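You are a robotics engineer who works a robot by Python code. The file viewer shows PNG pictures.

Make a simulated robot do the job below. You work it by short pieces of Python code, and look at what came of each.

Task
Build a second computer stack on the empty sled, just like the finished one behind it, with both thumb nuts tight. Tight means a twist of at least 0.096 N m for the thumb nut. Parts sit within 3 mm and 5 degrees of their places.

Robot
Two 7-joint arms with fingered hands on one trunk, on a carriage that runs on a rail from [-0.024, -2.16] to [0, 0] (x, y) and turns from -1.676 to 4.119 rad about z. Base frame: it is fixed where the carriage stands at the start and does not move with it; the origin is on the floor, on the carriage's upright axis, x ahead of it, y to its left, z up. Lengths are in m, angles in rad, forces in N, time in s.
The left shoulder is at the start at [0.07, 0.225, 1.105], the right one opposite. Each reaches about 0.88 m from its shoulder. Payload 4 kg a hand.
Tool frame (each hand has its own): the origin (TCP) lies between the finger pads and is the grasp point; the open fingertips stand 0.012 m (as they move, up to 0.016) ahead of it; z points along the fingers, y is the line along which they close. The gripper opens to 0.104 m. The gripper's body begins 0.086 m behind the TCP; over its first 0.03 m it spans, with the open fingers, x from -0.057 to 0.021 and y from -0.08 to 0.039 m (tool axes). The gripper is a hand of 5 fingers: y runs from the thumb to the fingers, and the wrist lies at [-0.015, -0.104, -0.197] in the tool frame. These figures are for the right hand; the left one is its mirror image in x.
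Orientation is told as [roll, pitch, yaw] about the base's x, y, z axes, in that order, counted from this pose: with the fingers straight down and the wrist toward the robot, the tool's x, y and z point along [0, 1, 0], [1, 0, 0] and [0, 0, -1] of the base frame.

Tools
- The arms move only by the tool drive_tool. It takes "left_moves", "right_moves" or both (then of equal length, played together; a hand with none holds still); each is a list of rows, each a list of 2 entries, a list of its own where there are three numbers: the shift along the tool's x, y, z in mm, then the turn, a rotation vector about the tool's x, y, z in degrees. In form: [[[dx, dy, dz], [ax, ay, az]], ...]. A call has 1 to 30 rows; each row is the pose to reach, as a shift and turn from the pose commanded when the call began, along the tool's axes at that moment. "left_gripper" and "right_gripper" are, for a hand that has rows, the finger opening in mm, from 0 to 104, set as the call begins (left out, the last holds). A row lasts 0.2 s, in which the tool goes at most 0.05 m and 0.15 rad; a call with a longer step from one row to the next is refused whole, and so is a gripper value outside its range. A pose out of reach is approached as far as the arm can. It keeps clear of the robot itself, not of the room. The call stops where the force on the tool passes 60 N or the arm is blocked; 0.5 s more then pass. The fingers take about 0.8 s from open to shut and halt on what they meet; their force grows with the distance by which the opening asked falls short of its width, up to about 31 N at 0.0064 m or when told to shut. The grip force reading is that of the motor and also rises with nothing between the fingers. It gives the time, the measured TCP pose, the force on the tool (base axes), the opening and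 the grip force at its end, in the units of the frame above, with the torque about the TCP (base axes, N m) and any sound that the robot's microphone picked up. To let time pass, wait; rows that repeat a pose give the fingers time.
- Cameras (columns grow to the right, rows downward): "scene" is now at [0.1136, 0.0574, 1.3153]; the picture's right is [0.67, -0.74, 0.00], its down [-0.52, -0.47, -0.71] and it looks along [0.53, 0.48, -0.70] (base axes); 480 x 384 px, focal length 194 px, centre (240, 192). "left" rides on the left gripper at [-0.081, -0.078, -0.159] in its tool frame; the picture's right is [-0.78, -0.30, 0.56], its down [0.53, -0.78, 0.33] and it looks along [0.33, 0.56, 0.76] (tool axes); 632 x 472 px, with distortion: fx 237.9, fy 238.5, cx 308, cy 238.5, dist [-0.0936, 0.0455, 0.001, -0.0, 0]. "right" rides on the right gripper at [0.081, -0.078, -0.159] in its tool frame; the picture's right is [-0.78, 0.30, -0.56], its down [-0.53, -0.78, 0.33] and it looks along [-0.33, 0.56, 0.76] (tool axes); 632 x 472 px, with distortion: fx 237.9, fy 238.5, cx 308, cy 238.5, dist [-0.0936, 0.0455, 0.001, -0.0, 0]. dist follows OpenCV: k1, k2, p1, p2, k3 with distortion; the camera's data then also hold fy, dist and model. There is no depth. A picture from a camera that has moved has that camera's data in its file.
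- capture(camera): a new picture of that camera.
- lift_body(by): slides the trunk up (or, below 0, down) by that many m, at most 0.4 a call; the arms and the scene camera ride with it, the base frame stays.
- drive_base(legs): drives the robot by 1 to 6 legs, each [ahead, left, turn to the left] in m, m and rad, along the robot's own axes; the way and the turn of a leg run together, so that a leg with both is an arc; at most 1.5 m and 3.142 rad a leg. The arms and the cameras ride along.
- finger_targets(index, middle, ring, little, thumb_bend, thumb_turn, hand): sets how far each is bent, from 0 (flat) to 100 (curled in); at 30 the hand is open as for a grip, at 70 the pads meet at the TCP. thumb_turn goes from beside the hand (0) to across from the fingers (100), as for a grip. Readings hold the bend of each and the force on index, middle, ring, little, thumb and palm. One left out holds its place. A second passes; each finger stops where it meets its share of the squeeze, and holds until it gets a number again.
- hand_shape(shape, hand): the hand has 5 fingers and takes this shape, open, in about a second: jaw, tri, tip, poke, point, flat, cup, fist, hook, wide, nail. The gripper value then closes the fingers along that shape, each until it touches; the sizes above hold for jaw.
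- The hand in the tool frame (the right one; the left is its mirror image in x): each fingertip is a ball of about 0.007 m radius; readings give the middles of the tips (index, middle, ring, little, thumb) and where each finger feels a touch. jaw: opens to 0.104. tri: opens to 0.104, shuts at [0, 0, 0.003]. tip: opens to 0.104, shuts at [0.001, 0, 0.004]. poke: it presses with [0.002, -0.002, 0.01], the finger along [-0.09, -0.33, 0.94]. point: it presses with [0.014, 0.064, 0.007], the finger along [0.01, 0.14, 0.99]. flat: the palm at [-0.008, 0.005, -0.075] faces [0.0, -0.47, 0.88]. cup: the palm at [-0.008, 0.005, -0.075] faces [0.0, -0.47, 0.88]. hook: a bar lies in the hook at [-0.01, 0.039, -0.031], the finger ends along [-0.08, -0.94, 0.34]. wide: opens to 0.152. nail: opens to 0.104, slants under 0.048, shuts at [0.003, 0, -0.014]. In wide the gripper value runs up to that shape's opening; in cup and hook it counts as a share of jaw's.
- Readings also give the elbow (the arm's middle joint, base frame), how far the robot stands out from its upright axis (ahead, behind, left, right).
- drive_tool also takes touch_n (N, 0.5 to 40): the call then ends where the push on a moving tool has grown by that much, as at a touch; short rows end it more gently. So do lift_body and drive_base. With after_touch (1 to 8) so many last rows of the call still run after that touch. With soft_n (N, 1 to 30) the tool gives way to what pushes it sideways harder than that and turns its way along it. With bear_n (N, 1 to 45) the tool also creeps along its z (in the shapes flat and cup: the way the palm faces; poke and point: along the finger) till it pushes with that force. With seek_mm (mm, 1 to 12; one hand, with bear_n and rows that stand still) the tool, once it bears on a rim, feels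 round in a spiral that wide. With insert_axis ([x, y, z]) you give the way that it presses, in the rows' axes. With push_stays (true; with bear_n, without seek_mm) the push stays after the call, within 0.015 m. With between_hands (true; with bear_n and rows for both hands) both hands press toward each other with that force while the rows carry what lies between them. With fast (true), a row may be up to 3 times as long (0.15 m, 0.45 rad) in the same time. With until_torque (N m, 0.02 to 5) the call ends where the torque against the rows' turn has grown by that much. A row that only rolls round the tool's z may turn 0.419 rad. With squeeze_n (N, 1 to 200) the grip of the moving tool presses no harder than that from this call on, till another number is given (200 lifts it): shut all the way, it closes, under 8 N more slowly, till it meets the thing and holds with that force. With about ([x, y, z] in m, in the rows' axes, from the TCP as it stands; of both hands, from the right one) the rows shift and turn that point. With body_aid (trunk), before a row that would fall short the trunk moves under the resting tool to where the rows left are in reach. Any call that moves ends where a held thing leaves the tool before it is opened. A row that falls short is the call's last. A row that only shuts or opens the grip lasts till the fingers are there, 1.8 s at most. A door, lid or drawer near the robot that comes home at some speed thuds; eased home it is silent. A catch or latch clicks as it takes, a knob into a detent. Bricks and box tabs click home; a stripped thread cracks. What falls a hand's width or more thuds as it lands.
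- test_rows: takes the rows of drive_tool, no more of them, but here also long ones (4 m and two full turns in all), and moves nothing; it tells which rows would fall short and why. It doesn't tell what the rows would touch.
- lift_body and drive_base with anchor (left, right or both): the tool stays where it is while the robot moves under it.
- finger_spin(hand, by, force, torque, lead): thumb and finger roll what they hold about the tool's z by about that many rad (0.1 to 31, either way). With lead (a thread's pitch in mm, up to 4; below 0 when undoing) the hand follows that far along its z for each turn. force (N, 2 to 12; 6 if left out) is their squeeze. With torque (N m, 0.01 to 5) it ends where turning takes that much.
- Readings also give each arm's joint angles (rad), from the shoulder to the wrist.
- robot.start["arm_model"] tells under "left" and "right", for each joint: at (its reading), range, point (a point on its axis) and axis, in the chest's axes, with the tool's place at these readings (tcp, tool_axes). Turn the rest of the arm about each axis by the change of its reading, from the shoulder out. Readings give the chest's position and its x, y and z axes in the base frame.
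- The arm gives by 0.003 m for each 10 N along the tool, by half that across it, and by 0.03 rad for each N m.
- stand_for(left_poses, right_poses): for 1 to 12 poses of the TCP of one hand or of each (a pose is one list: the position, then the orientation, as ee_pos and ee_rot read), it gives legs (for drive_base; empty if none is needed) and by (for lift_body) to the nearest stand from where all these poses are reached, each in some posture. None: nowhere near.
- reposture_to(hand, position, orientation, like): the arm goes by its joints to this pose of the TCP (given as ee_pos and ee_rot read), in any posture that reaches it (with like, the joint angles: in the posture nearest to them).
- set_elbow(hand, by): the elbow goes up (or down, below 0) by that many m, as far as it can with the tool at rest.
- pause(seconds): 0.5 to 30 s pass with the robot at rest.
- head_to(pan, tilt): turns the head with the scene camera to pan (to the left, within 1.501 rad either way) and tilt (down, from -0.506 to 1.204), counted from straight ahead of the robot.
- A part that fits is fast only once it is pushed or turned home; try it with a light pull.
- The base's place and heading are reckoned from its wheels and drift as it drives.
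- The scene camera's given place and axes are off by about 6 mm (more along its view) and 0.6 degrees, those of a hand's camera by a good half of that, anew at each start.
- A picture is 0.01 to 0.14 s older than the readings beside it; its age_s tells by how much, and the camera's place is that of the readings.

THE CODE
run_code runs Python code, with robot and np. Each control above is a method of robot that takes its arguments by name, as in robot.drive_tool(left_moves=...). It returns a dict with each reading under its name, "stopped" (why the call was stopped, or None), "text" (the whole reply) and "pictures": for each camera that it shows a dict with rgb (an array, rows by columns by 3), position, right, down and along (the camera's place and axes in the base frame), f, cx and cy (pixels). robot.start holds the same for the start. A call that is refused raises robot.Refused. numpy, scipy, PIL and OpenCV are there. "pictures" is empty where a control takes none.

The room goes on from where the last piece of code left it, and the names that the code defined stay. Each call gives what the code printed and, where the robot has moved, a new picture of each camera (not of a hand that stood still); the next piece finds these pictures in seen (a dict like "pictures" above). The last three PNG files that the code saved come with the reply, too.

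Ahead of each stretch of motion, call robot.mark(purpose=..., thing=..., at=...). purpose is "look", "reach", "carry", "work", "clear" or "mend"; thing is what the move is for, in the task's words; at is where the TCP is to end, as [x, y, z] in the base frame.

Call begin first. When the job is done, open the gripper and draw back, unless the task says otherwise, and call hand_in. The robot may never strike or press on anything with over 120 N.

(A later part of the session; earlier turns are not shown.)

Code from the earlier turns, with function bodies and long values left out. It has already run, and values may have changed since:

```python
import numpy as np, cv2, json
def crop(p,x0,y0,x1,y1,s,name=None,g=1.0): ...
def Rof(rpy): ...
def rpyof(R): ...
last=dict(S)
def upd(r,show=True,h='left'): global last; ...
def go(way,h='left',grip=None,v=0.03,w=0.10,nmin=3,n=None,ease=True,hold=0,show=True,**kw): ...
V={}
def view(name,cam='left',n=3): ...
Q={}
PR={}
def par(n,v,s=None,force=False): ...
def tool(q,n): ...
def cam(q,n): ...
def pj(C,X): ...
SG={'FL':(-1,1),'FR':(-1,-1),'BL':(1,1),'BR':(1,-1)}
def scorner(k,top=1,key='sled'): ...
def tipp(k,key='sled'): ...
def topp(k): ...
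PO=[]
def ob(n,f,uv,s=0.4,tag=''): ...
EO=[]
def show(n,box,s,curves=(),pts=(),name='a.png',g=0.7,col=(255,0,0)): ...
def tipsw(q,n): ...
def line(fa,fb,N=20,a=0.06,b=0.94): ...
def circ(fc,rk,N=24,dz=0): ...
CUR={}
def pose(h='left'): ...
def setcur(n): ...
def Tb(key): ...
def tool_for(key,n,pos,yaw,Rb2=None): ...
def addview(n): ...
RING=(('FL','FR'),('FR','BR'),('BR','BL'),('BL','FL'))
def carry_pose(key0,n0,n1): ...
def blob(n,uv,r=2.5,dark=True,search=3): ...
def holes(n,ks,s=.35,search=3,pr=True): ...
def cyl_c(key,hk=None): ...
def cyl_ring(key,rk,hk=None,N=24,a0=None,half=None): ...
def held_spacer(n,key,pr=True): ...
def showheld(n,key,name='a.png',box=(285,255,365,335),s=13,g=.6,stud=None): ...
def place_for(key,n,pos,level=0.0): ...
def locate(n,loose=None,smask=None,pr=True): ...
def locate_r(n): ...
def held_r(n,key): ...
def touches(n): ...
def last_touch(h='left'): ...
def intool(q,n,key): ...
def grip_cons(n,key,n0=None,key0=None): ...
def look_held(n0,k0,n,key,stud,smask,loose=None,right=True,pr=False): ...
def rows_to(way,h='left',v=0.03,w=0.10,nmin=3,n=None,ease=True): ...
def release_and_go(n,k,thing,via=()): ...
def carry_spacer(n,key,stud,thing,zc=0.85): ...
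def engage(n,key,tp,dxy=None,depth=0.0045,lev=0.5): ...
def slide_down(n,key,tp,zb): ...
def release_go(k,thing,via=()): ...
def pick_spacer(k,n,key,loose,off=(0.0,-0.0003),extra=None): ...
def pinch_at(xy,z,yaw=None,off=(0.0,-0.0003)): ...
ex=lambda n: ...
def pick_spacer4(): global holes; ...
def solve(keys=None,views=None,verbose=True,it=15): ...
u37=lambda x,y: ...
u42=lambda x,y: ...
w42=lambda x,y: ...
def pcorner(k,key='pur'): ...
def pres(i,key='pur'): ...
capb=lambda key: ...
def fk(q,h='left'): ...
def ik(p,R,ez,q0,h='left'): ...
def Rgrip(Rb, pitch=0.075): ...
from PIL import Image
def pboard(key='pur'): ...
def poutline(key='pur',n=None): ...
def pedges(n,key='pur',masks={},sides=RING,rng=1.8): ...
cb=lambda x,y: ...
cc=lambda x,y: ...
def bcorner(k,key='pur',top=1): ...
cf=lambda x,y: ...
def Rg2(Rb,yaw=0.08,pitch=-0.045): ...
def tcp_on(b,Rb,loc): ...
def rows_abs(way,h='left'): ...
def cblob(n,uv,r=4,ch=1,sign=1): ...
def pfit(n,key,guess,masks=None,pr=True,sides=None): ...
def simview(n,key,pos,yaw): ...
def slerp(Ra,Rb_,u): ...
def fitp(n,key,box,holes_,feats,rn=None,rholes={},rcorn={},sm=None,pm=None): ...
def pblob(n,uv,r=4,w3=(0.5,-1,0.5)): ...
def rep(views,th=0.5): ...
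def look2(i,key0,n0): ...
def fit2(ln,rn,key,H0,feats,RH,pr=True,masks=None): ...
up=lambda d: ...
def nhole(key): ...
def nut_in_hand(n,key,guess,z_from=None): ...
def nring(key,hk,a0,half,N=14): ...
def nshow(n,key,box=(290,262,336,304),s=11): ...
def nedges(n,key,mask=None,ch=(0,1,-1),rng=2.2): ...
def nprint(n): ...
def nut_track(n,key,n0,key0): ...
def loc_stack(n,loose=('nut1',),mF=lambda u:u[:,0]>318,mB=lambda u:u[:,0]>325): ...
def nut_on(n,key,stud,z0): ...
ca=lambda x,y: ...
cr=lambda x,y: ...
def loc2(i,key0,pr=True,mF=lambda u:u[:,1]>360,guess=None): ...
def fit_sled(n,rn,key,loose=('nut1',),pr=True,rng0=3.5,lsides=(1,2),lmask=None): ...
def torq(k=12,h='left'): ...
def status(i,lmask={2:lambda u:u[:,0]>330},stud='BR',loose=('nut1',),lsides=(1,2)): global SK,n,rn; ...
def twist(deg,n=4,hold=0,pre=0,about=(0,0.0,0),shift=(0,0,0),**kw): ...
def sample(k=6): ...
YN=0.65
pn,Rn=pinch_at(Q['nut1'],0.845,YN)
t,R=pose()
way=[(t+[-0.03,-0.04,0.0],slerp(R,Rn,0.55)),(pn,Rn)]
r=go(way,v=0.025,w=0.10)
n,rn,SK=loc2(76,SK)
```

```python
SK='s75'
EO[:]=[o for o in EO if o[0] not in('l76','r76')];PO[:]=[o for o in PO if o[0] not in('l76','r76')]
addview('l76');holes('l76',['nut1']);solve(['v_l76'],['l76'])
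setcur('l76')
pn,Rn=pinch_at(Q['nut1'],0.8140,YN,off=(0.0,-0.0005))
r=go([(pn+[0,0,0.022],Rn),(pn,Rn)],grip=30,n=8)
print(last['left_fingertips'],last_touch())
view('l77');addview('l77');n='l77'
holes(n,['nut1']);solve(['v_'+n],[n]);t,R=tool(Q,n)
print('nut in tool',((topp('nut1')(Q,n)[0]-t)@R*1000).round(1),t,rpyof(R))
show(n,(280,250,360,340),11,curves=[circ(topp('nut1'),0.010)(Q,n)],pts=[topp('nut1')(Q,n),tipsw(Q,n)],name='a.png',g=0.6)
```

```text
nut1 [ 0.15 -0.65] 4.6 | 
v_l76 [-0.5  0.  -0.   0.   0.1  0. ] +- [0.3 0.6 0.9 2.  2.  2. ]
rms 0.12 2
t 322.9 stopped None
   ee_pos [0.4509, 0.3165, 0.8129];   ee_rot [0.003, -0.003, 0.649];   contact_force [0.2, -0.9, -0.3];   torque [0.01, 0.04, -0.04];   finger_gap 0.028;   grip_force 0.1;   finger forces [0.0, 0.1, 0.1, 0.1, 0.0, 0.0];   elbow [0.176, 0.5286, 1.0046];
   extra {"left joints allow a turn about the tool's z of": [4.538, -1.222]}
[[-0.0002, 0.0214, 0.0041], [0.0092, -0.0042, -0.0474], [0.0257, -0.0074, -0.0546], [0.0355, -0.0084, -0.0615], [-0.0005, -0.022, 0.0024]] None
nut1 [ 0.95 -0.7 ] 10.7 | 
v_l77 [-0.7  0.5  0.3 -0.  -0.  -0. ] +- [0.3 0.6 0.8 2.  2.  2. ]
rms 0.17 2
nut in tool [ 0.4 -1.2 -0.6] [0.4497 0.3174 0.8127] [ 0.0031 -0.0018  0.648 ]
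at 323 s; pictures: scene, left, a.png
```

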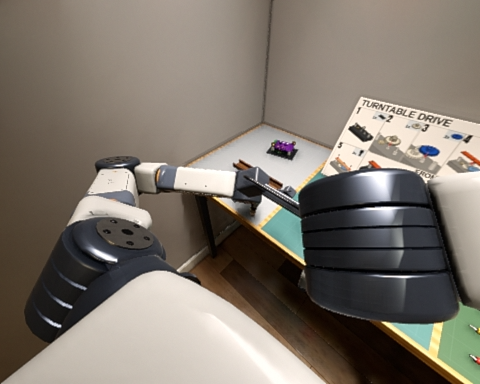

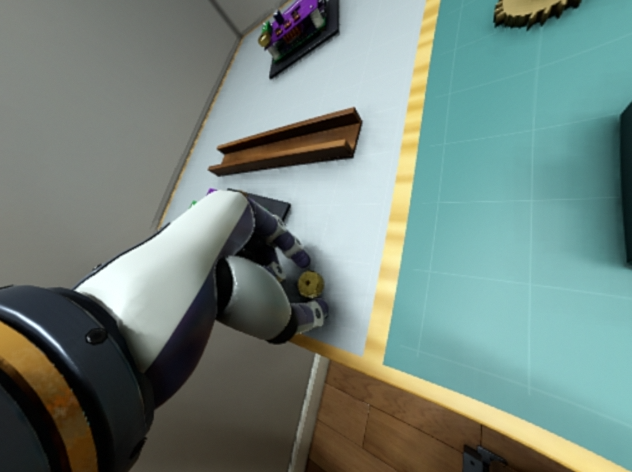

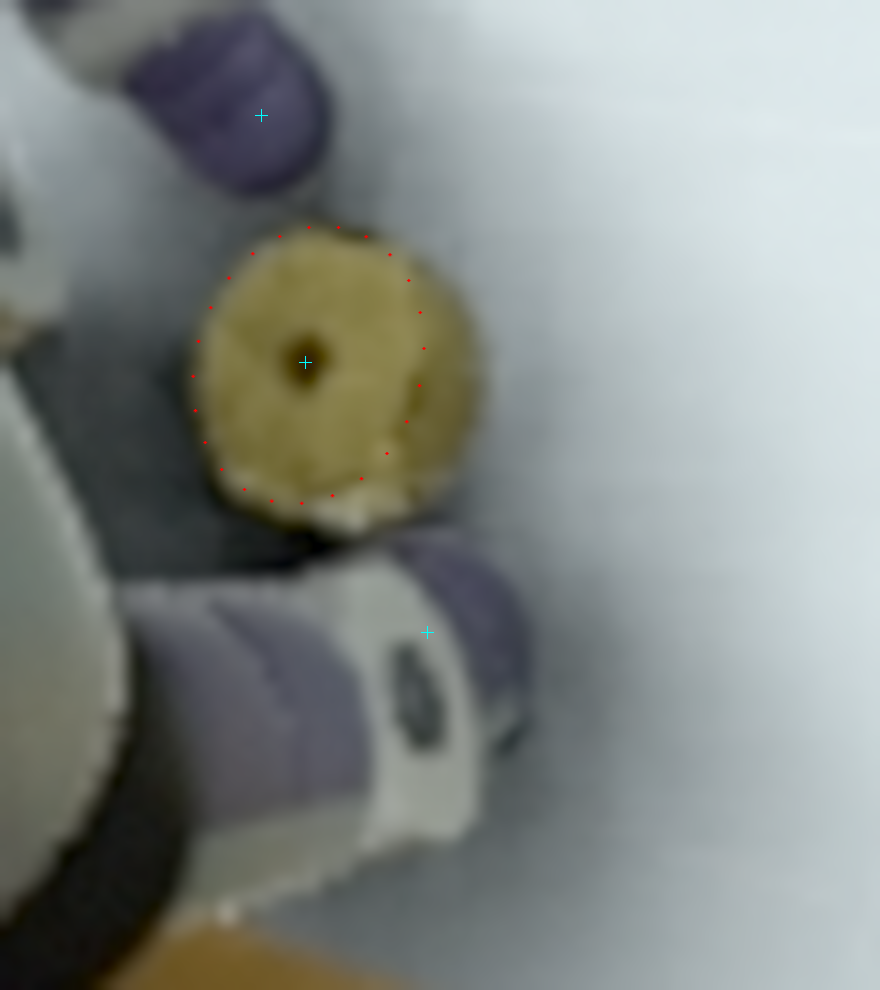

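```python
r=upd(robot.drive_tool(left_moves=[[[0,0,0],[0,0,0]]]*2,left_gripper=0,squeeze_n=4))
print(last['left_fingertips'],last_touch())
view('l78');addview('l78');n='l78'
Q['v_l78'][:]=0
t77,R77=tool(Q,'l77');t78,R78=tool(Q,'l78');print((t78-t77)*1000)
V['l78']['t0'],V['l78']['R0']=t77,R77
nut_in_hand(n,'n78',[*Q['nut1'],Q['zt'][0],0,0,0]);PR['n78'][1][2]=0.0001;solve(['n78'],[n]);print(intool(Q,n,'n78')*1000)
ff=last['left_finger forces'];tc=last_touch()
if ff[0]>3 and ff[4]>3 and tc[0][2]<0.006 and tc[4][2]<0.006:
    setcur(n);t,R=tool(Q,n)
    FL2=tipp('FL',SK)(Q,None)[0];print(FL2)
    YB=Q[SK][2]+np.radians(60)
    t1,R1=tool_for('n78',n,FL2+[0,0,0.016],YB-rpyof(R)[2]);print(t1,rpyof(R1))
    robot.mark(purpose='carry',thing='thumb nut',at=(t1-[0,0,0.020]).round(4).tolist())
    way=[(t+[0,0.001,0.025],R),(t+[0.004,0.04,0.058],slerp(R,R1,0.4)),(t1+[-0.003,-0.018,0.003],R1),(t1,R1)]
    r=go(way,v=0.02,w=0.08)
    print(last['left_joint angles'],last['left_fingertips'],last_touch())
    n,rn,SK=loc2(79,SK)
    par('n79',carry_pose('n78','l78','l79'),[.003,.003,.0006,.01,.01,1e-6],force=True)
    show(n,(260,240,420,410),6,curves=[cyl_ring('n79','nutr','nuth')(Q,n)]+[line(scorner(a,1,SK),scorner(b_,1,SK))(Q,None) for a,b_ in RING],pts=[nhole('n79')(Q,n),FL2],name='a.png',g=0.6)
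    show(rn,(0,0,180,170),5,curves=[line(scorner(a,0,SK),scorner(b_,0,SK))(Q,None) for a,b_ in RING[:2]],name='b.png',g=0.7)
```

```text
t 324.3 stopped None
   ee_pos [0.4508, 0.3167, 0.8131];   ee_rot [0.003, -0.003, 0.649];   contact_force [0.2, 0.0, 0.0];   torque [-0.01, 0.01, -0.01];   finger_gap 0.0129;   grip_force 4.0;   finger forces [4.6, 0.0, 0.0, 0.0, 4.5, 0.0];   elbow [0.176, 0.5286, 1.0046];
   extra {'left_mean force': [0.2, 0.16, 0.02], 'left_touch': [[-0.0011, 0.0115, 0.0038], None, None, None, [0.0002, -0.0077, 0.0031]], 'right_mean force': [0.24, -0.05, 0.14], "left joints allow a turn about the tool's z of": [4.538, -1.222]}
[[-0.0013, 0.0155, 0.0051], [0.0088, -0.0038, -0.0522], [0.0249, -0.0068, -0.0601], [0.0361, -0.0066, -0.0652], [-0.0001, -0.0134, 0.0031]] [[-0.0011, 0.0115, 0.0038], None, None, None, [0.0002, -0.0077, 0.0031]]
[ 0.5401 -0.3062 -0.0793]
hole [-0.3 -3. ] 7.6
n78 [450.8 317.9 800.8  -0.1   0.3  -0. ] +- [ 0.3  0.3  0.1 10.  10.   0. ]
rms 0.05 2
[-0.2517  1.1872 11.9814]
[0.4767 0.4849 0.8439]
[0.4757 0.4842 0.8719] [ 0.0031 -0.0021  0.8288]
t 327.8 stopped None
   ee_pos [0.4751, 0.4844, 0.8716];   ee_rot [0.001, -0.007, 0.831];   contact_force [0.1, -0.1, 0.2];   torque [0.03, 0.0, -0.01];   finger_gap 0.0102;   grip_force 3.9;   finger forces [4.4, 0.0, 0.1, 0.0, 4.4, 0.0];   elbow [0.1091, 0.5629, 1.0923];
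   extra {'left_touch': [[-0.001, 0.0104, 0.0052], None, None, None, [0.0006, -0.0077, 0.0038]], "left joints allow a turn about the tool's z of": [4.014, -1.745]}
[0.714, 1.487, -0.819, 2.044, 0.82, -1.396, 1.443] [[-0.0013, 0.0155, 0.0051], [0.0085, -0.0047, -0.0553], [0.0251, -0.0057, -0.0621], [0.0353, -0.0064, -0.0685], [-0.0013, -0.0133, 0.0042]] [[-0.001, 0.0104, 0.0052], None, None, None, [0.0006, -0.0077, 0.0038]]
at 328 s; pictures: scene, left, a.png, b.png
```

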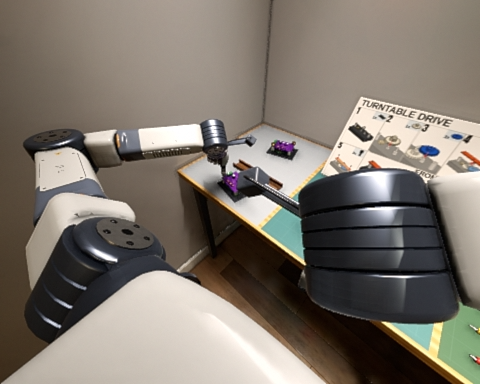

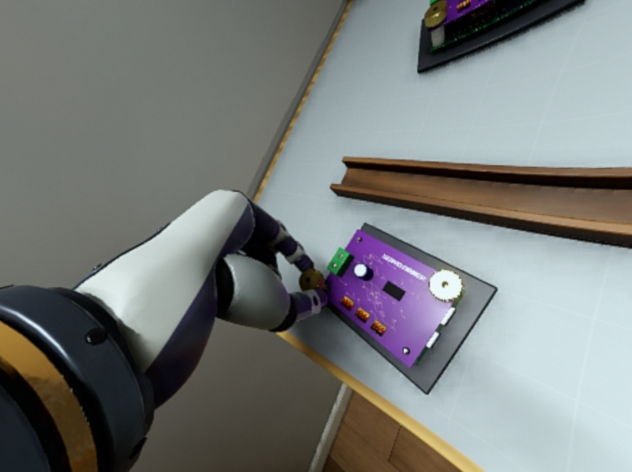

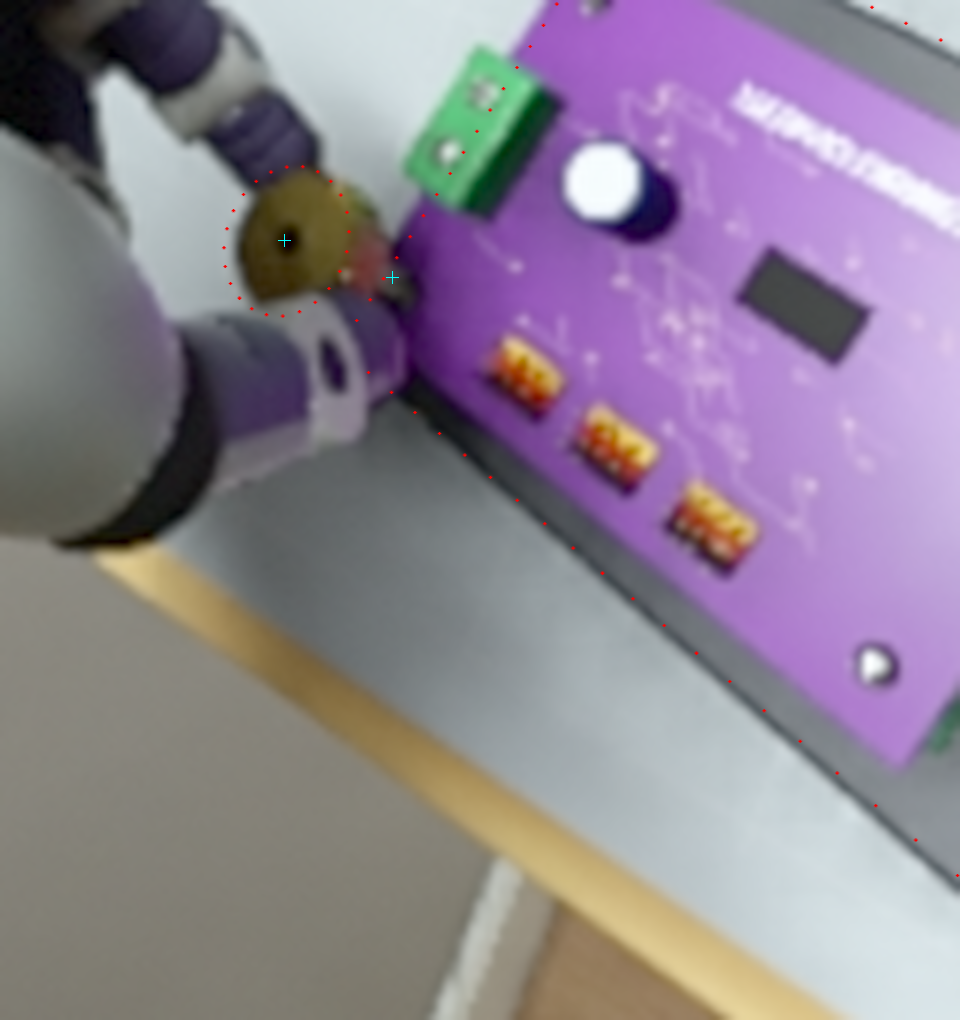

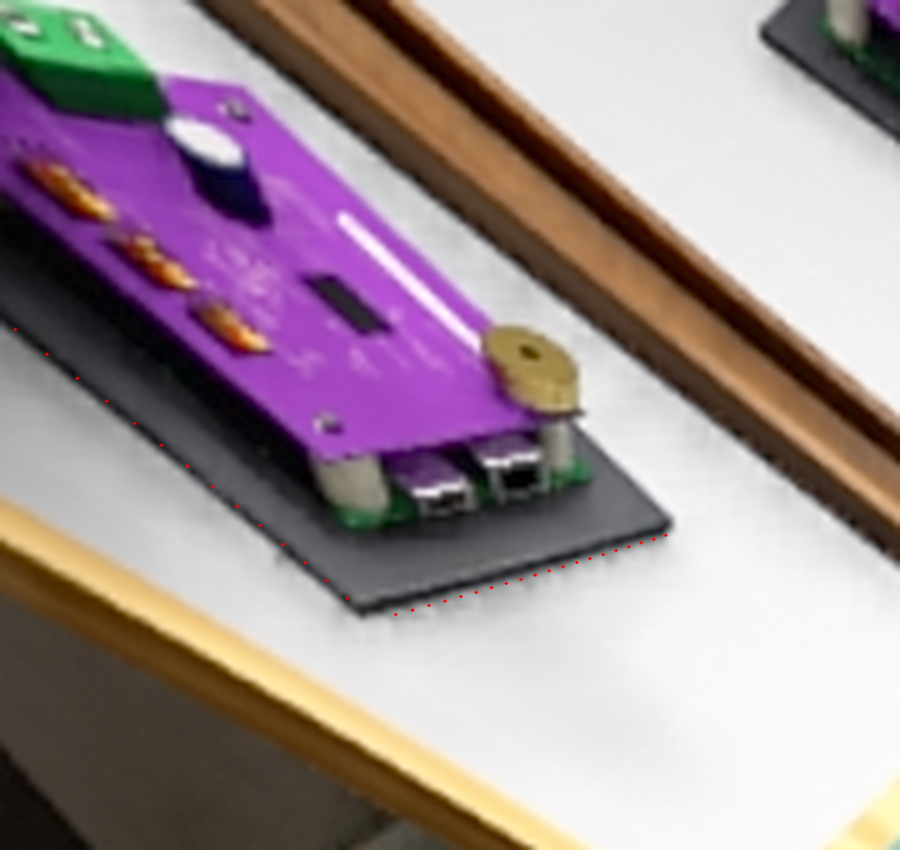

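```python
n,rn='l79','r79'
def fitFL(n,rn,SK,nutz=None):
    Cm=cam(Q,n)
    cBL=pj(Cm,scorner('BL',1,SK)(Q,n))[0]
    fit_sled(n,rn,SK,loose=(),lsides=(0,1,2),lmask={0:lambda u:u[:,0]>338})
    PO[:]=[o for o in PO if not(o[0] in(n,rn) and o[4]=='brn')]
    f=lambda q,n_,SK=SK:tipp('BR',SK)(q,n_)*[1,1,0]+[0,0,q['brz'][0]]
    for v,r_ in ((n,2.8),(rn,1.5)):
        if v is None: continue
        g=pj(cam(Q,v),f(Q,v))[0];u,val=blob(v,g,r_,search=3)
        if val>3 and abs(u-g).max()<2.9: ob(v,f,u,0.35,'brn')
    vs=[v for v in (n,rn) if v]
    solve([SK,'brz']+['v_'+v for v in vs],vs,verbose=False);print((Q[SK]*1000).round(1),Q['brz'],(Q['v_'+n]*1000).round(1));rep(vs,0.4)
par('brz',[0.8492],[.0005],force=True)
fitFL(n,rn,SK)
FL2=tipp('FL',SK)(Q,None)[0];print(FL2)
for k in ('78','79'):
    g=pj(cam(Q,'l'+k),nhole('n'+k)(Q,'l'+k))[0];print(k,g,blob('l'+k,g,2.4,search=4))
Image.fromarray(np.hstack([crop(V[k],288,258,336,304,10,None,0.6) for k in ('l55','l78','l79')])).save('a.png')
show(n,(320,215,510,400),5,curves=[line(scorner(a,1,SK),scorner(b_,1,SK))(Q,None) for a,b_ in RING],pts=[tipp(k,SK)(Q,None) for k in SG],name='b.png',g=0.8)
```

```text
s79 [ 492.   440.5 -231.8]
l79 sFLFR 15 -0.02 0.06 | l79 sFRBR 20 -0.0 0.07 | l79 sBRBL 20 -0.02 0.13 | r79 sFLFR 13 -0.01 0.05 | r79 sFRBR 20 0.0 0.14 | r79 sBRBL 4 -0.03 0.05 | 
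[ 492.   440.6 -231.4] [0.8499] [-0.3  0.3 -1.2  1.9 -0.4 -0.2]
l79 brn [0.55 0.7 ] | 
[0.4759 0.4853 0.8439]
78 [306.974  279.5049] (array([306.974 , 279.4049]), 7.577257785349094)
79 [306.5349 278.9025] (array([302.5349, 275.5525]), 8.176095385155904)
at 328 s; pictures: a.png, b.png
```

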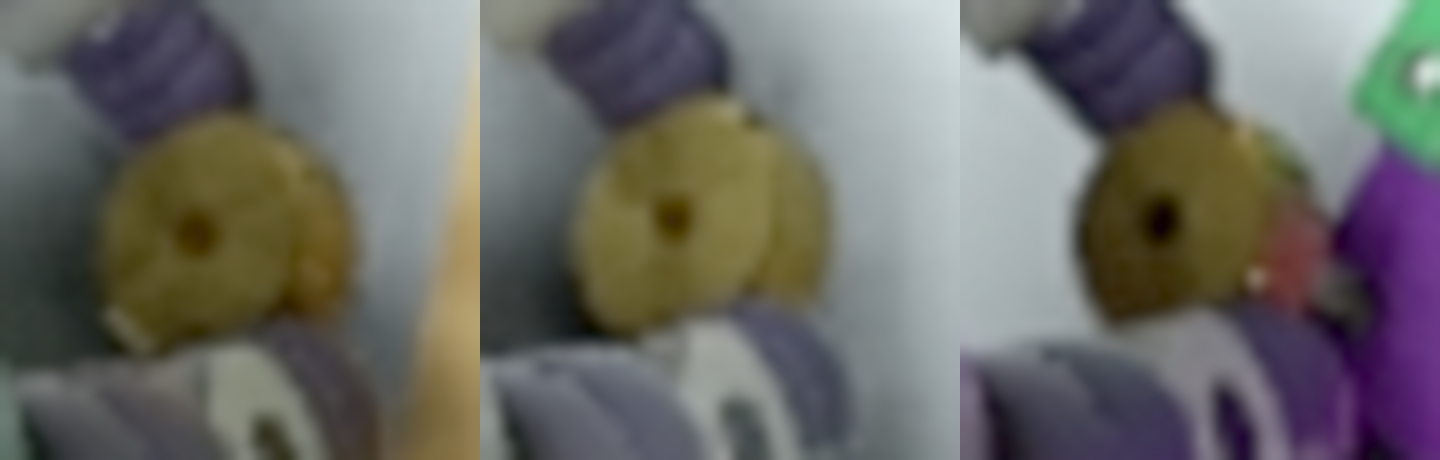

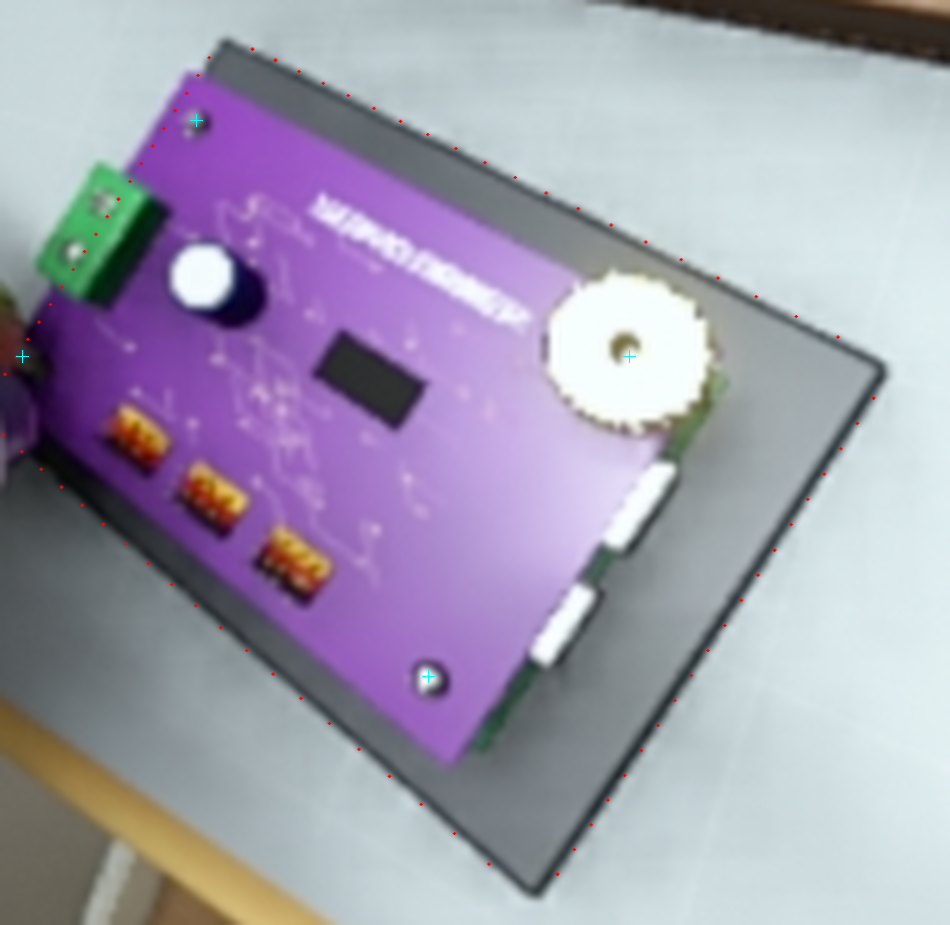

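```python
def hole_at(n,g,search=2):
    return blob(n,np.array(g,float),2.0,search=search)
for k,g in (('78',(306.8,279.3)),('79',(307.6,279.4))): print(k,hole_at('l'+k,g))
par('n79',carry_pose('n78','l78','l79'),[.003,.003,.001,.3,.3,1e-6],force=True)
ims=[]
for k in ('78','79'):
    for ch in ((0,1,-1),(1,0,-1)):
        print(k,ch,nedges('l'+k,'n'+k,ch=ch,rng=3.0));nprint('l'+k)
    f=V['l'+k]['f32'];c=(f[...,0]-f[...,2]);c=np.clip(c*1.6+110,0,255)
    ims.append(crop(np.dstack([c]*3),288,258,336,304,10))
EO[:]=[o for o in EO if o[6] not in('ntop','nlow')]
Image.fromarray(np.vstack([np.hstack(ims),np.hstack([nshow('l'+k,'n'+k,(288,258,336,304),10) for k in('78','79')])])).save('a.png')
```

```text
78 (array([306.95, 279.45]), 10.599444012690117)
79 (array([307.95, 279.3 ]), 6.895163156579299)
78 (0, 1, -1) ((18, -0.68, 0.29), (11, -0.8, 0.15))
l78 ntop {0: -0.1, 1: -0.6, 2: -0.9, 3: -1.0, 4: -1.1, 5: -0.9, 6: -0.9, 7: -0.8, 8: -0.7, 9: -0.9, 10: -1.0, 11: -0.7, 12: -0.6, 13: -0.7, 14: -0.5, 15: -0.3, 16: -0.2, 17: -0.3}
l78 nlow {5: -1.1, 6: -0.8, 7: -0.8, 8: -1.0, 9: -0.9, 10: -0.8, 11: -0.7, 12: -0.6, 13: -0.6, 14: -0.7, 15: -0.8}
78 (1, 0, -1) ((18, -0.61, 0.33), (11, -0.7, 0.18))
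l78 ntop {0: -0.1, 1: -0.5, 2: -0.9, 3: -1.1, 4: -1.1, 5: -0.9, 6: -0.8, 7: -0.8, 8: -0.8, 9: -0.8, 10: -0.8, 11: -0.5, 12: -0.5, 13: -0.5, 14: -0.4, 15: -0.3, 16: 0.0, 17: -0.1}
l78 nlow {5: -1.0, 6: -0.6, 7: -0.7, 8: -0.9, 9: -0.8, 10: -0.9, 11: -0.7, 12: -0.5, 13: -0.4, 14: -0.6, 15: -0.6}
79 (0, 1, -1) ((9, -2.01, 0.65), (5, 1.04, 1.36))
l79 ntop {0: -0.8, 1: -1.1, 2: -1.8, 3: -2.1, 4: -2.0, 5: -2.0, 6: -2.6, 7: -2.8, 11: -2.7}
l79 nlow {9: 2.7, 10: 2.7, 13: -0.2, 14: 0.0, 15: 0.0}
79 (1, 0, -1) ((18, -1.96, 0.59), (11, 0.12, 0.43))
l79 ntop {0: -0.8, 1: -1.2, 2: -1.7, 3: -2.0, 4: -1.9, 5: -1.9, 6: -2.5, 7: -2.6, 8: -2.5, 9: -2.6, 10: -2.5, 11: -2.3, 12: -2.2, 13: -2.2, 14: -2.3, 15: -1.5, 16: -1.3, 17: -0.8}
l79 nlow {5: -0.4, 6: 0.4, 7: 0.2, 8: 0.4, 9: 0.8, 10: 0.7, 11: 0.3, 12: 0.0, 13: -0.3, 14: -0.3, 15: -0.5}
at 328 s; pictures: a.png
```

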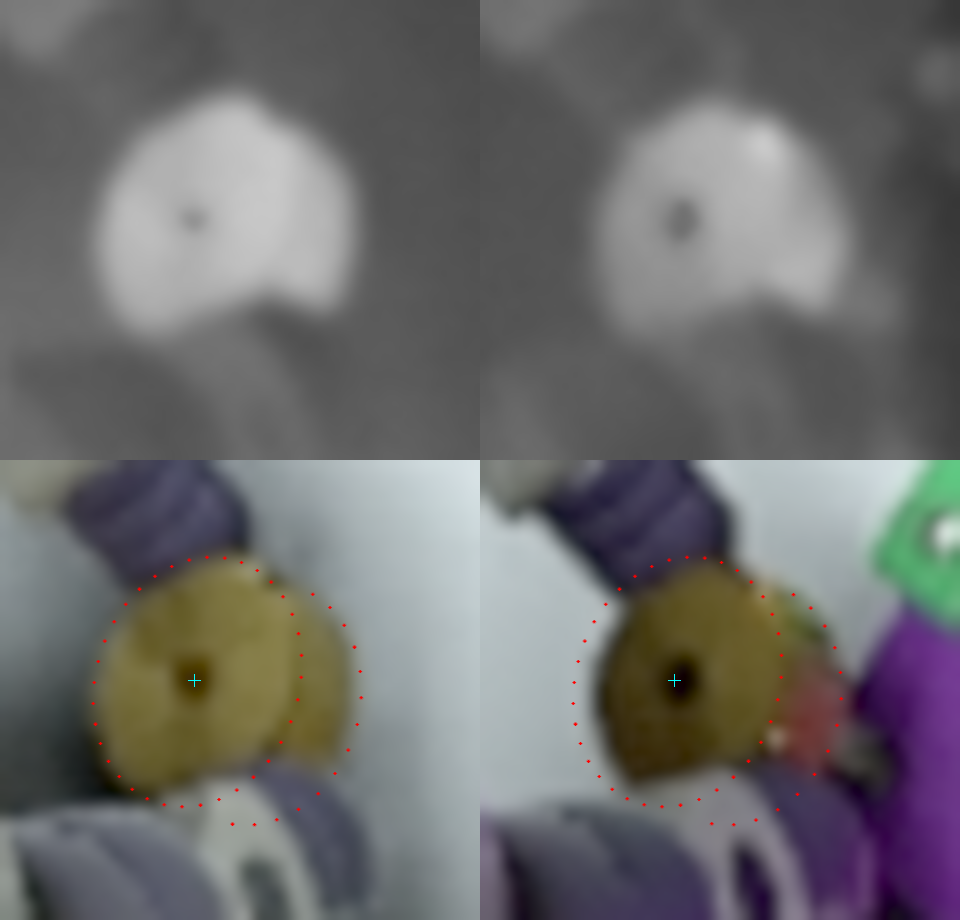

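```python
def nut_fit(n,key,n0='l78',key0='n78',g=None,start=None,tsig=0.08):
    ch=(1,0,-1)
    nedges(n0,key0,ch=ch,rng=3.0);ref={}
    for o in EO:
        if o[0]==n0 and o[6] in('ntop','nlow'):
            uv=pj(cam(Q,n0),o[1](Q,n0)[o[2]]);ref[o[6]]=dict(zip(o[2].tolist(),o[3]-uv))
    par(key,carry_pose(key0,n0,n),[.002,.002,.001,tsig,tsig,1e-6],force=True)
    if start is not None: Q[key][:5]=start[:5]
    g=pj(cam(Q,n),nhole(key)(Q,n))[0] if g is None else g
    u,v=hole_at(n,g);PO[:]=[o for o in PO if not(o[0]==n and o[4]=='nh')];ob(n,nhole(key),u,0.2,'nh')
    for it in range(2):
        nedges(n,key,ch=ch,rng=3.0)
        for i,o in enumerate(EO):
            if o[0]==n and o[6] in('ntop','nlow'):
                m=np.array([j in ref[o[6]] for j in o[2]]);idx=o[2][m]
                e=o[3][m]-np.array([ref[o[6]][j] for j in idx])+o[4][m]*Q['eb'][0]
                EO[i]=(o[0],o[1],idx,e,o[4][m],0.6,o[6])
        solve([key],[n],verbose=False)
    EO[:]=[o for o in EO if o[6] not in('ntop','nlow')]
    t,R=tool(Q,n);b,Rb=Tb(key);print('bottom in tool',((b-t)@R*1000).round(1),'axis in tool',(Rb[:,2]@R).round(3))
nut_fit('l79','n79',g=(307.6,279.4))
print((Q['n79'][:3]-FL2)*1000)
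setcur('l79');t,R=tool(Q,'l79');YB=Q[SK][2]+np.radians(60)
t1=t+(FL2+[0,0,0.0017]-Q['n79'][:3]);R1=Rof([0,0,YB])
r=go([(t1+[0,0,0.005],R1),(t1,R1)],n=6)
print(last['left_fingertips'],last_touch())
n,rn,SK=loc2(80,SK);fitFL(n,rn,SK);FL2=tipp('FL',SK)(Q,None)[0]
nut_fit(n,'n80',start=carry_pose('n79','l79','l80'));print((Q['n80'][:3]-FL2)*1000,tool(Q,n)[0],rpyof(tool(Q,n)[1]))
show(n,(270,240,380,350),9,curves=[cyl_ring('n80','nutr','nuth')(Q,n)],pts=[nhole('n80')(Q,n),FL2],name='a.png',g=0.6)
```

```text
bottom in tool [-1.   0.3 13. ] axis in tool [ 0.038  0.086 -0.996]
[ 0.0535 -0.8169 12.5353]
t 329.0 stopped None
   ee_pos [0.4745, 0.485, 0.8598];   ee_rot [-0.004, 0.003, 0.814];   contact_force [-0.6, -0.1, -0.7];   torque [0.02, 0.05, 0.01];   finger_gap 0.0102;   grip_force 4.0;   finger forces [4.5, 0.1, 0.0, 0.0, 4.5, 0.1];   elbow [0.1059, 0.5657, 1.0911];
   extra {'left_touch': [[-0.0007, 0.0112, 0.0045], None, None, None, [-0.0002, -0.0082, 0.004]], "left joints allow a turn about the tool's z of": [4.014, -1.745]}
[[-0.0013, 0.0155, 0.0051], [0.0085, -0.0047, -0.0553], [0.0251, -0.0057, -0.0621], [0.0353, -0.0064, -0.0685], [-0.0013, -0.0133, 0.0042]] [[-0.0007, 0.0112, 0.0045], None, None, None, [-0.0002, -0.0082, 0.004]]
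s80 [ 491.7  440.7 -231.6]
l80 sFLFR 14 -0.01 0.05 | l80 sFRBR 20 -0.0 0.06 | l80 sBRBL 20 -0.01 0.13 | r80 sFLFR 13 -0.01 0.07 | r80 sFRBR 20 -0.0 0.14 | r80 sBRBL 4 -0.05 0.05 | 
[ 491.7  440.8 -231.3] [0.8498] [-0.2  0.1 -0.6  1.2 -0.6  0.1]
l80 brn [0.34 0.96] | 
bottom in tool [-1.1  0.  12.6] axis in tool [ 0.031  0.089 -0.996]
[-0.4379 -0.8235  2.5472] [0.4744 0.4855 0.859 ] [-0.0043  0.0017  0.8129]
at 329 s; pictures: scene, left, a.png
```

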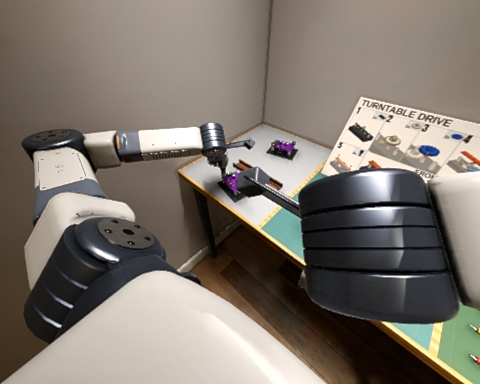

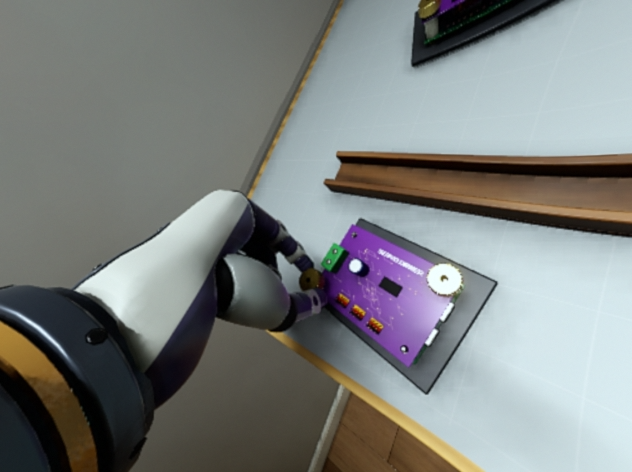

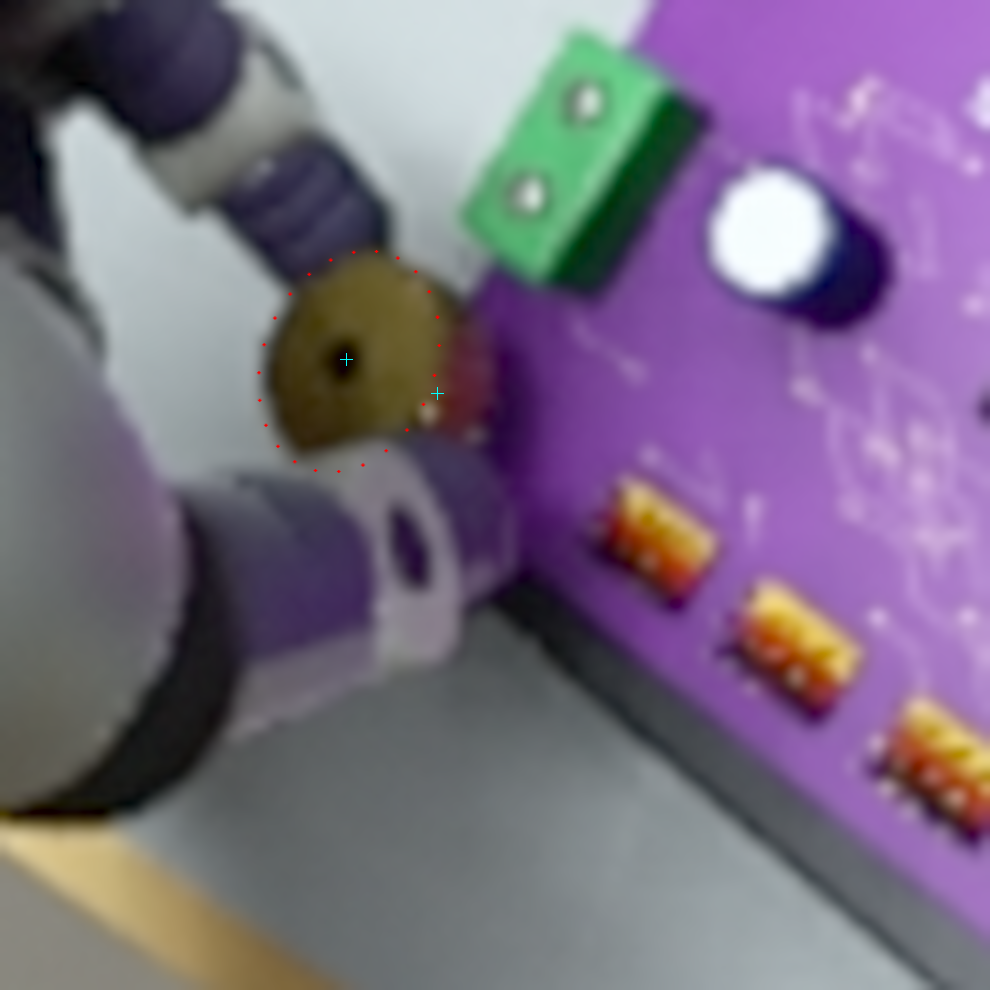

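```python
setcur('l80');t,R=tool(Q,'l80')
r=go([(t+[0.0002,0.0006,-0.0012],R)],n=3)
n,rn,SK=loc2(81,SK);fitFL(n,rn,SK);FL2=tipp('FL',SK)(Q,None)[0]
nut_fit(n,'n81',start=carry_pose('n80','l80','l81'));e=(Q['n81'][:3]-FL2)*1000;print(e,tool(Q,n)[0],rpyof(tool(Q,n)[1]))
if np.hypot(e[0]+0.2,e[1]+0.2)<0.8:
    robot.mark(purpose='work',thing='thumb nut',at=[0.4755,0.4855,0.8495])
    r=upd(robot.drive_tool(left_moves=[[[0,0,0],[0,0,0]]]*10,bear_n=2))
    print(last['left_fingertips'],last_touch())
    n,rn,SK=loc2(82,SK);fitFL(n,rn,SK);FL2=tipp('FL',SK)(Q,None)[0]
    nut_fit(n,'n82',start=carry_pose('n81','l81','l82'));e=(Q['n82'][:3]-FL2)*1000;print(e,tool(Q,n)[0],rpyof(tool(Q,n)[1]))
    show(n,(270,240,380,350),9,curves=[cyl_ring('n82','nutr','nuth')(Q,n)],pts=[nhole('n82')(Q,n),FL2],name='a.png',g=0.6)
```

```text
t 329.7 stopped None
   ee_pos [0.4749, 0.4856, 0.8592];   ee_rot [-0.007, 0.003, 0.814];   contact_force [0.4, -0.1, 0.2];   torque [-0.01, 0.01, 0.01];   finger_gap 0.0102;   grip_force 3.9;   finger forces [4.4, 0.0, 0.1, 0.1, 4.4, 0.1];   elbow [0.1059, 0.5657, 1.0911];
   extra {'left_touch': [[-0.0006, 0.0103, 0.006], None, None, None, [0.0, -0.0074, 0.0043]], "left joints allow a turn about the tool's z of": [4.014, -1.745]}
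s81 [ 492.6  440.6 -232.1]
l81 sFLFR 14 -0.0 0.06 | l81 sFRBR 20 -0.0 0.07 | l81 sBRBL 20 -0.01 0.08 | r81 sFLFR 13 -0.03 0.06 | r81 sFRBR 20 -0.0 0.15 | r81 sBRBL 4 -0.09 0.07 | 
[ 492.6  440.6 -231.7] [0.8499] [-0.7  0.2 -0.5  1.5 -0.5 -0.3]
l81 brn [0.37 1.13] | 
bottom in tool [-1.   0.  12.6] axis in tool [ 0.022  0.094 -0.995]
[-0.4179 -0.7446  1.3256] [0.4754 0.4854 0.8578] [-0.0069  0.0024  0.8127]
t 331.9 stopped None
   ee_pos [0.4761, 0.4858, 0.8544];   ee_rot [-0.007, 0.001, 0.814];   contact_force [1.2, -0.6, 2.7];   torque [0.02, -0.01, 0.02];   finger_gap 0.0102;   grip_force 4.4;   finger forces [5.0, 0.0, 0.0, 0.1, 4.6, 0.0];   elbow [0.1071, 0.561, 1.0885];
   extra {'left_mean force': [-0.02, -0.07, 0.59], 'left_touch': [[-0.0007, 0.0106, 0.0049], None, None, None, [0.0, -0.0088, 0.0032]], 'right_mean force': [0.09, -0.03, 0.08], "left joints allow a turn about the tool's z of": [4.014, -1.745]}
[[-0.0013, 0.0155, 0.0051], [0.0085, -0.0047, -0.0553], [0.0251, -0.0057, -0.0621], [0.0353, -0.0064, -0.0685], [-0.0013, -0.0133, 0.0042]] [[-0.0007, 0.0106, 0.0049], None, None, None, [0.0, -0.0088, 0.0032]]
s82 [ 492.3  441.  -231.1]
l82 sFLFR 13 -0.01 0.08 | l82 sFRBR 20 0.0 0.07 | l82 sBRBL 20 -0.01 0.09 | r82 sFLFR 13 -0.01 0.11 | r82 sFRBR 20 0.0 0.14 | r82 sBRBL 4 -0.05 0.04 | 
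[ 492.3  441.  -230.8] [0.8498] [-0.4 -0.  -0.6  1.6 -0.5  0.5]
l82 brn [1.37 0.67] | 
bottom in tool [-0.3  0.8 12.5] axis in tool [-0.029  0.032 -0.999]
[-0.3126 -0.0768 -3.0547] [0.4752 0.4854 0.8533] [-0.0067  0.0006  0.8136]
at 332 s; pictures: scene, left, a.png
```

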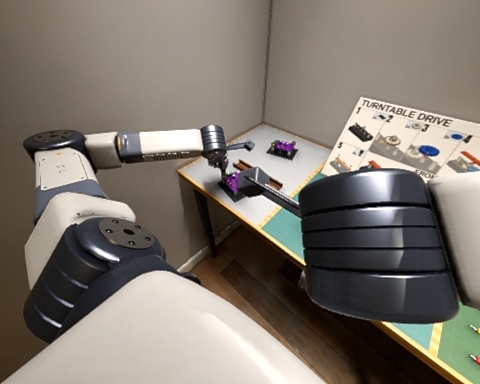

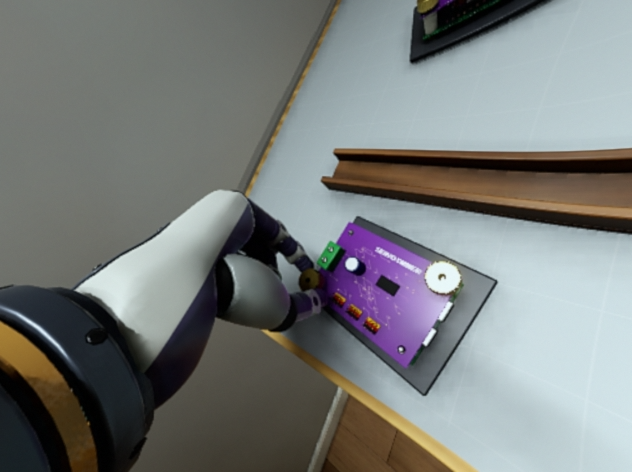

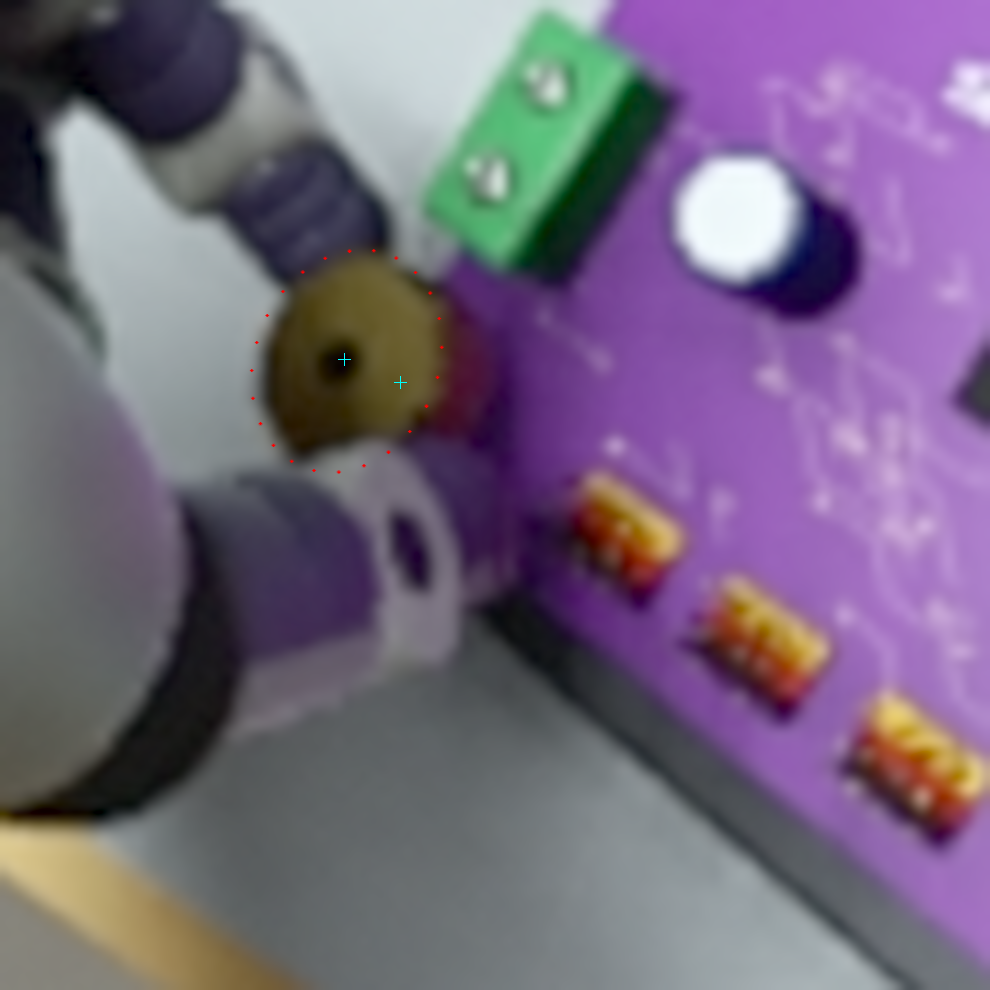

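```python
def stFL(i,z0,box=(270,240,380,350)):
    global n,rn,SK,FL2
    n,rn,SK=loc2(i,SK);fitFL(n,rn,SK);FL2=tipp('FL',SK)(Q,None)[0]
    key=f'n{i}'
    par(key,[FL2[0],FL2[1],z0,0,0,0],[.0002,.0002,.004,1e-4,1e-4,1e-6],force=True)
    PO[:]=[o for o in PO if not(o[0]==n and o[4]=='nh')]
    g=pj(cam(Q,n),nhole(key)(Q,n))[0];u,v=hole_at(n,g,2.2);ob(n,nhole(key),u,0.3,'nh');solve([key],[n],verbose=False)
    t,R=tool(Q,n)
    print('hole',(u-g).round(2),round(v,1),'nut',(Q[key][:3]*1000).round(1),'tcp',(t*1000).round(1),rpyof(R),'stud in tool',((FL2-t)@R*1000).round(1))
    show(n,box,9,curves=[cyl_ring(key,'nutr','nuth')(Q,n)],pts=[nhole(key)(Q,n),tipsw(Q,n)],name='a.png',g=0.6)
r=upd(robot.finger_spin(hand='left',by=6.28,force=6,lead=0.8))
print(last['left_fingertips'],last_touch())
stFL(83,0.8397)
```

```text
t 352.4 stopped None
   ee_pos [0.475, 0.4856, 0.8527];   ee_rot [-0.007, 0.003, 0.814];   contact_force [0.1, -0.4, 1.0];   torque [0.01, 0.01, 0.01];   finger_gap 0.0204;   grip_force 0.0;   finger forces [0.0, 0.0, 0.0, 0.1, 0.0, 0.0];   elbow [0.1071, 0.561, 1.0885];
   extra {'fingers rolled': 6.266, 'strokes': 10}
[[-0.0004, 0.0198, 0.0039], [0.0082, -0.0036, -0.0489], [0.0246, -0.006, -0.0548], [0.0372, -0.0068, -0.0618], [-0.0011, -0.0186, 0.0045]] None
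s83 [ 493.7  435.9 -263.1]
l83 sFLFR 14 -0.0 0.07 | l83 sFRBR 20 0.0 0.07 | l83 sBRBL 20 -0.0 0.09 | r83 sFLFR 14 -0.03 0.09 | r83 sFRBR 20 -0.01 0.2 | r83 sBRBL 4 -0.15 0.08 | 
[ 493.7  435.9 -262.8] [0.8499] [-0.5  0.   0.   1.1 -0.4  0. ]
l83 brn [1.2 0.9] | 
hole [-0.5  -0.25] 11.0 nut [479.1 481.1 840.4] tcp [475.2 485.8 852. ] [-0.0065  0.0021  0.8132] stud in tool [-6.  -0.7  8.1]
at 352 s; pictures: scene, left, a.png
```

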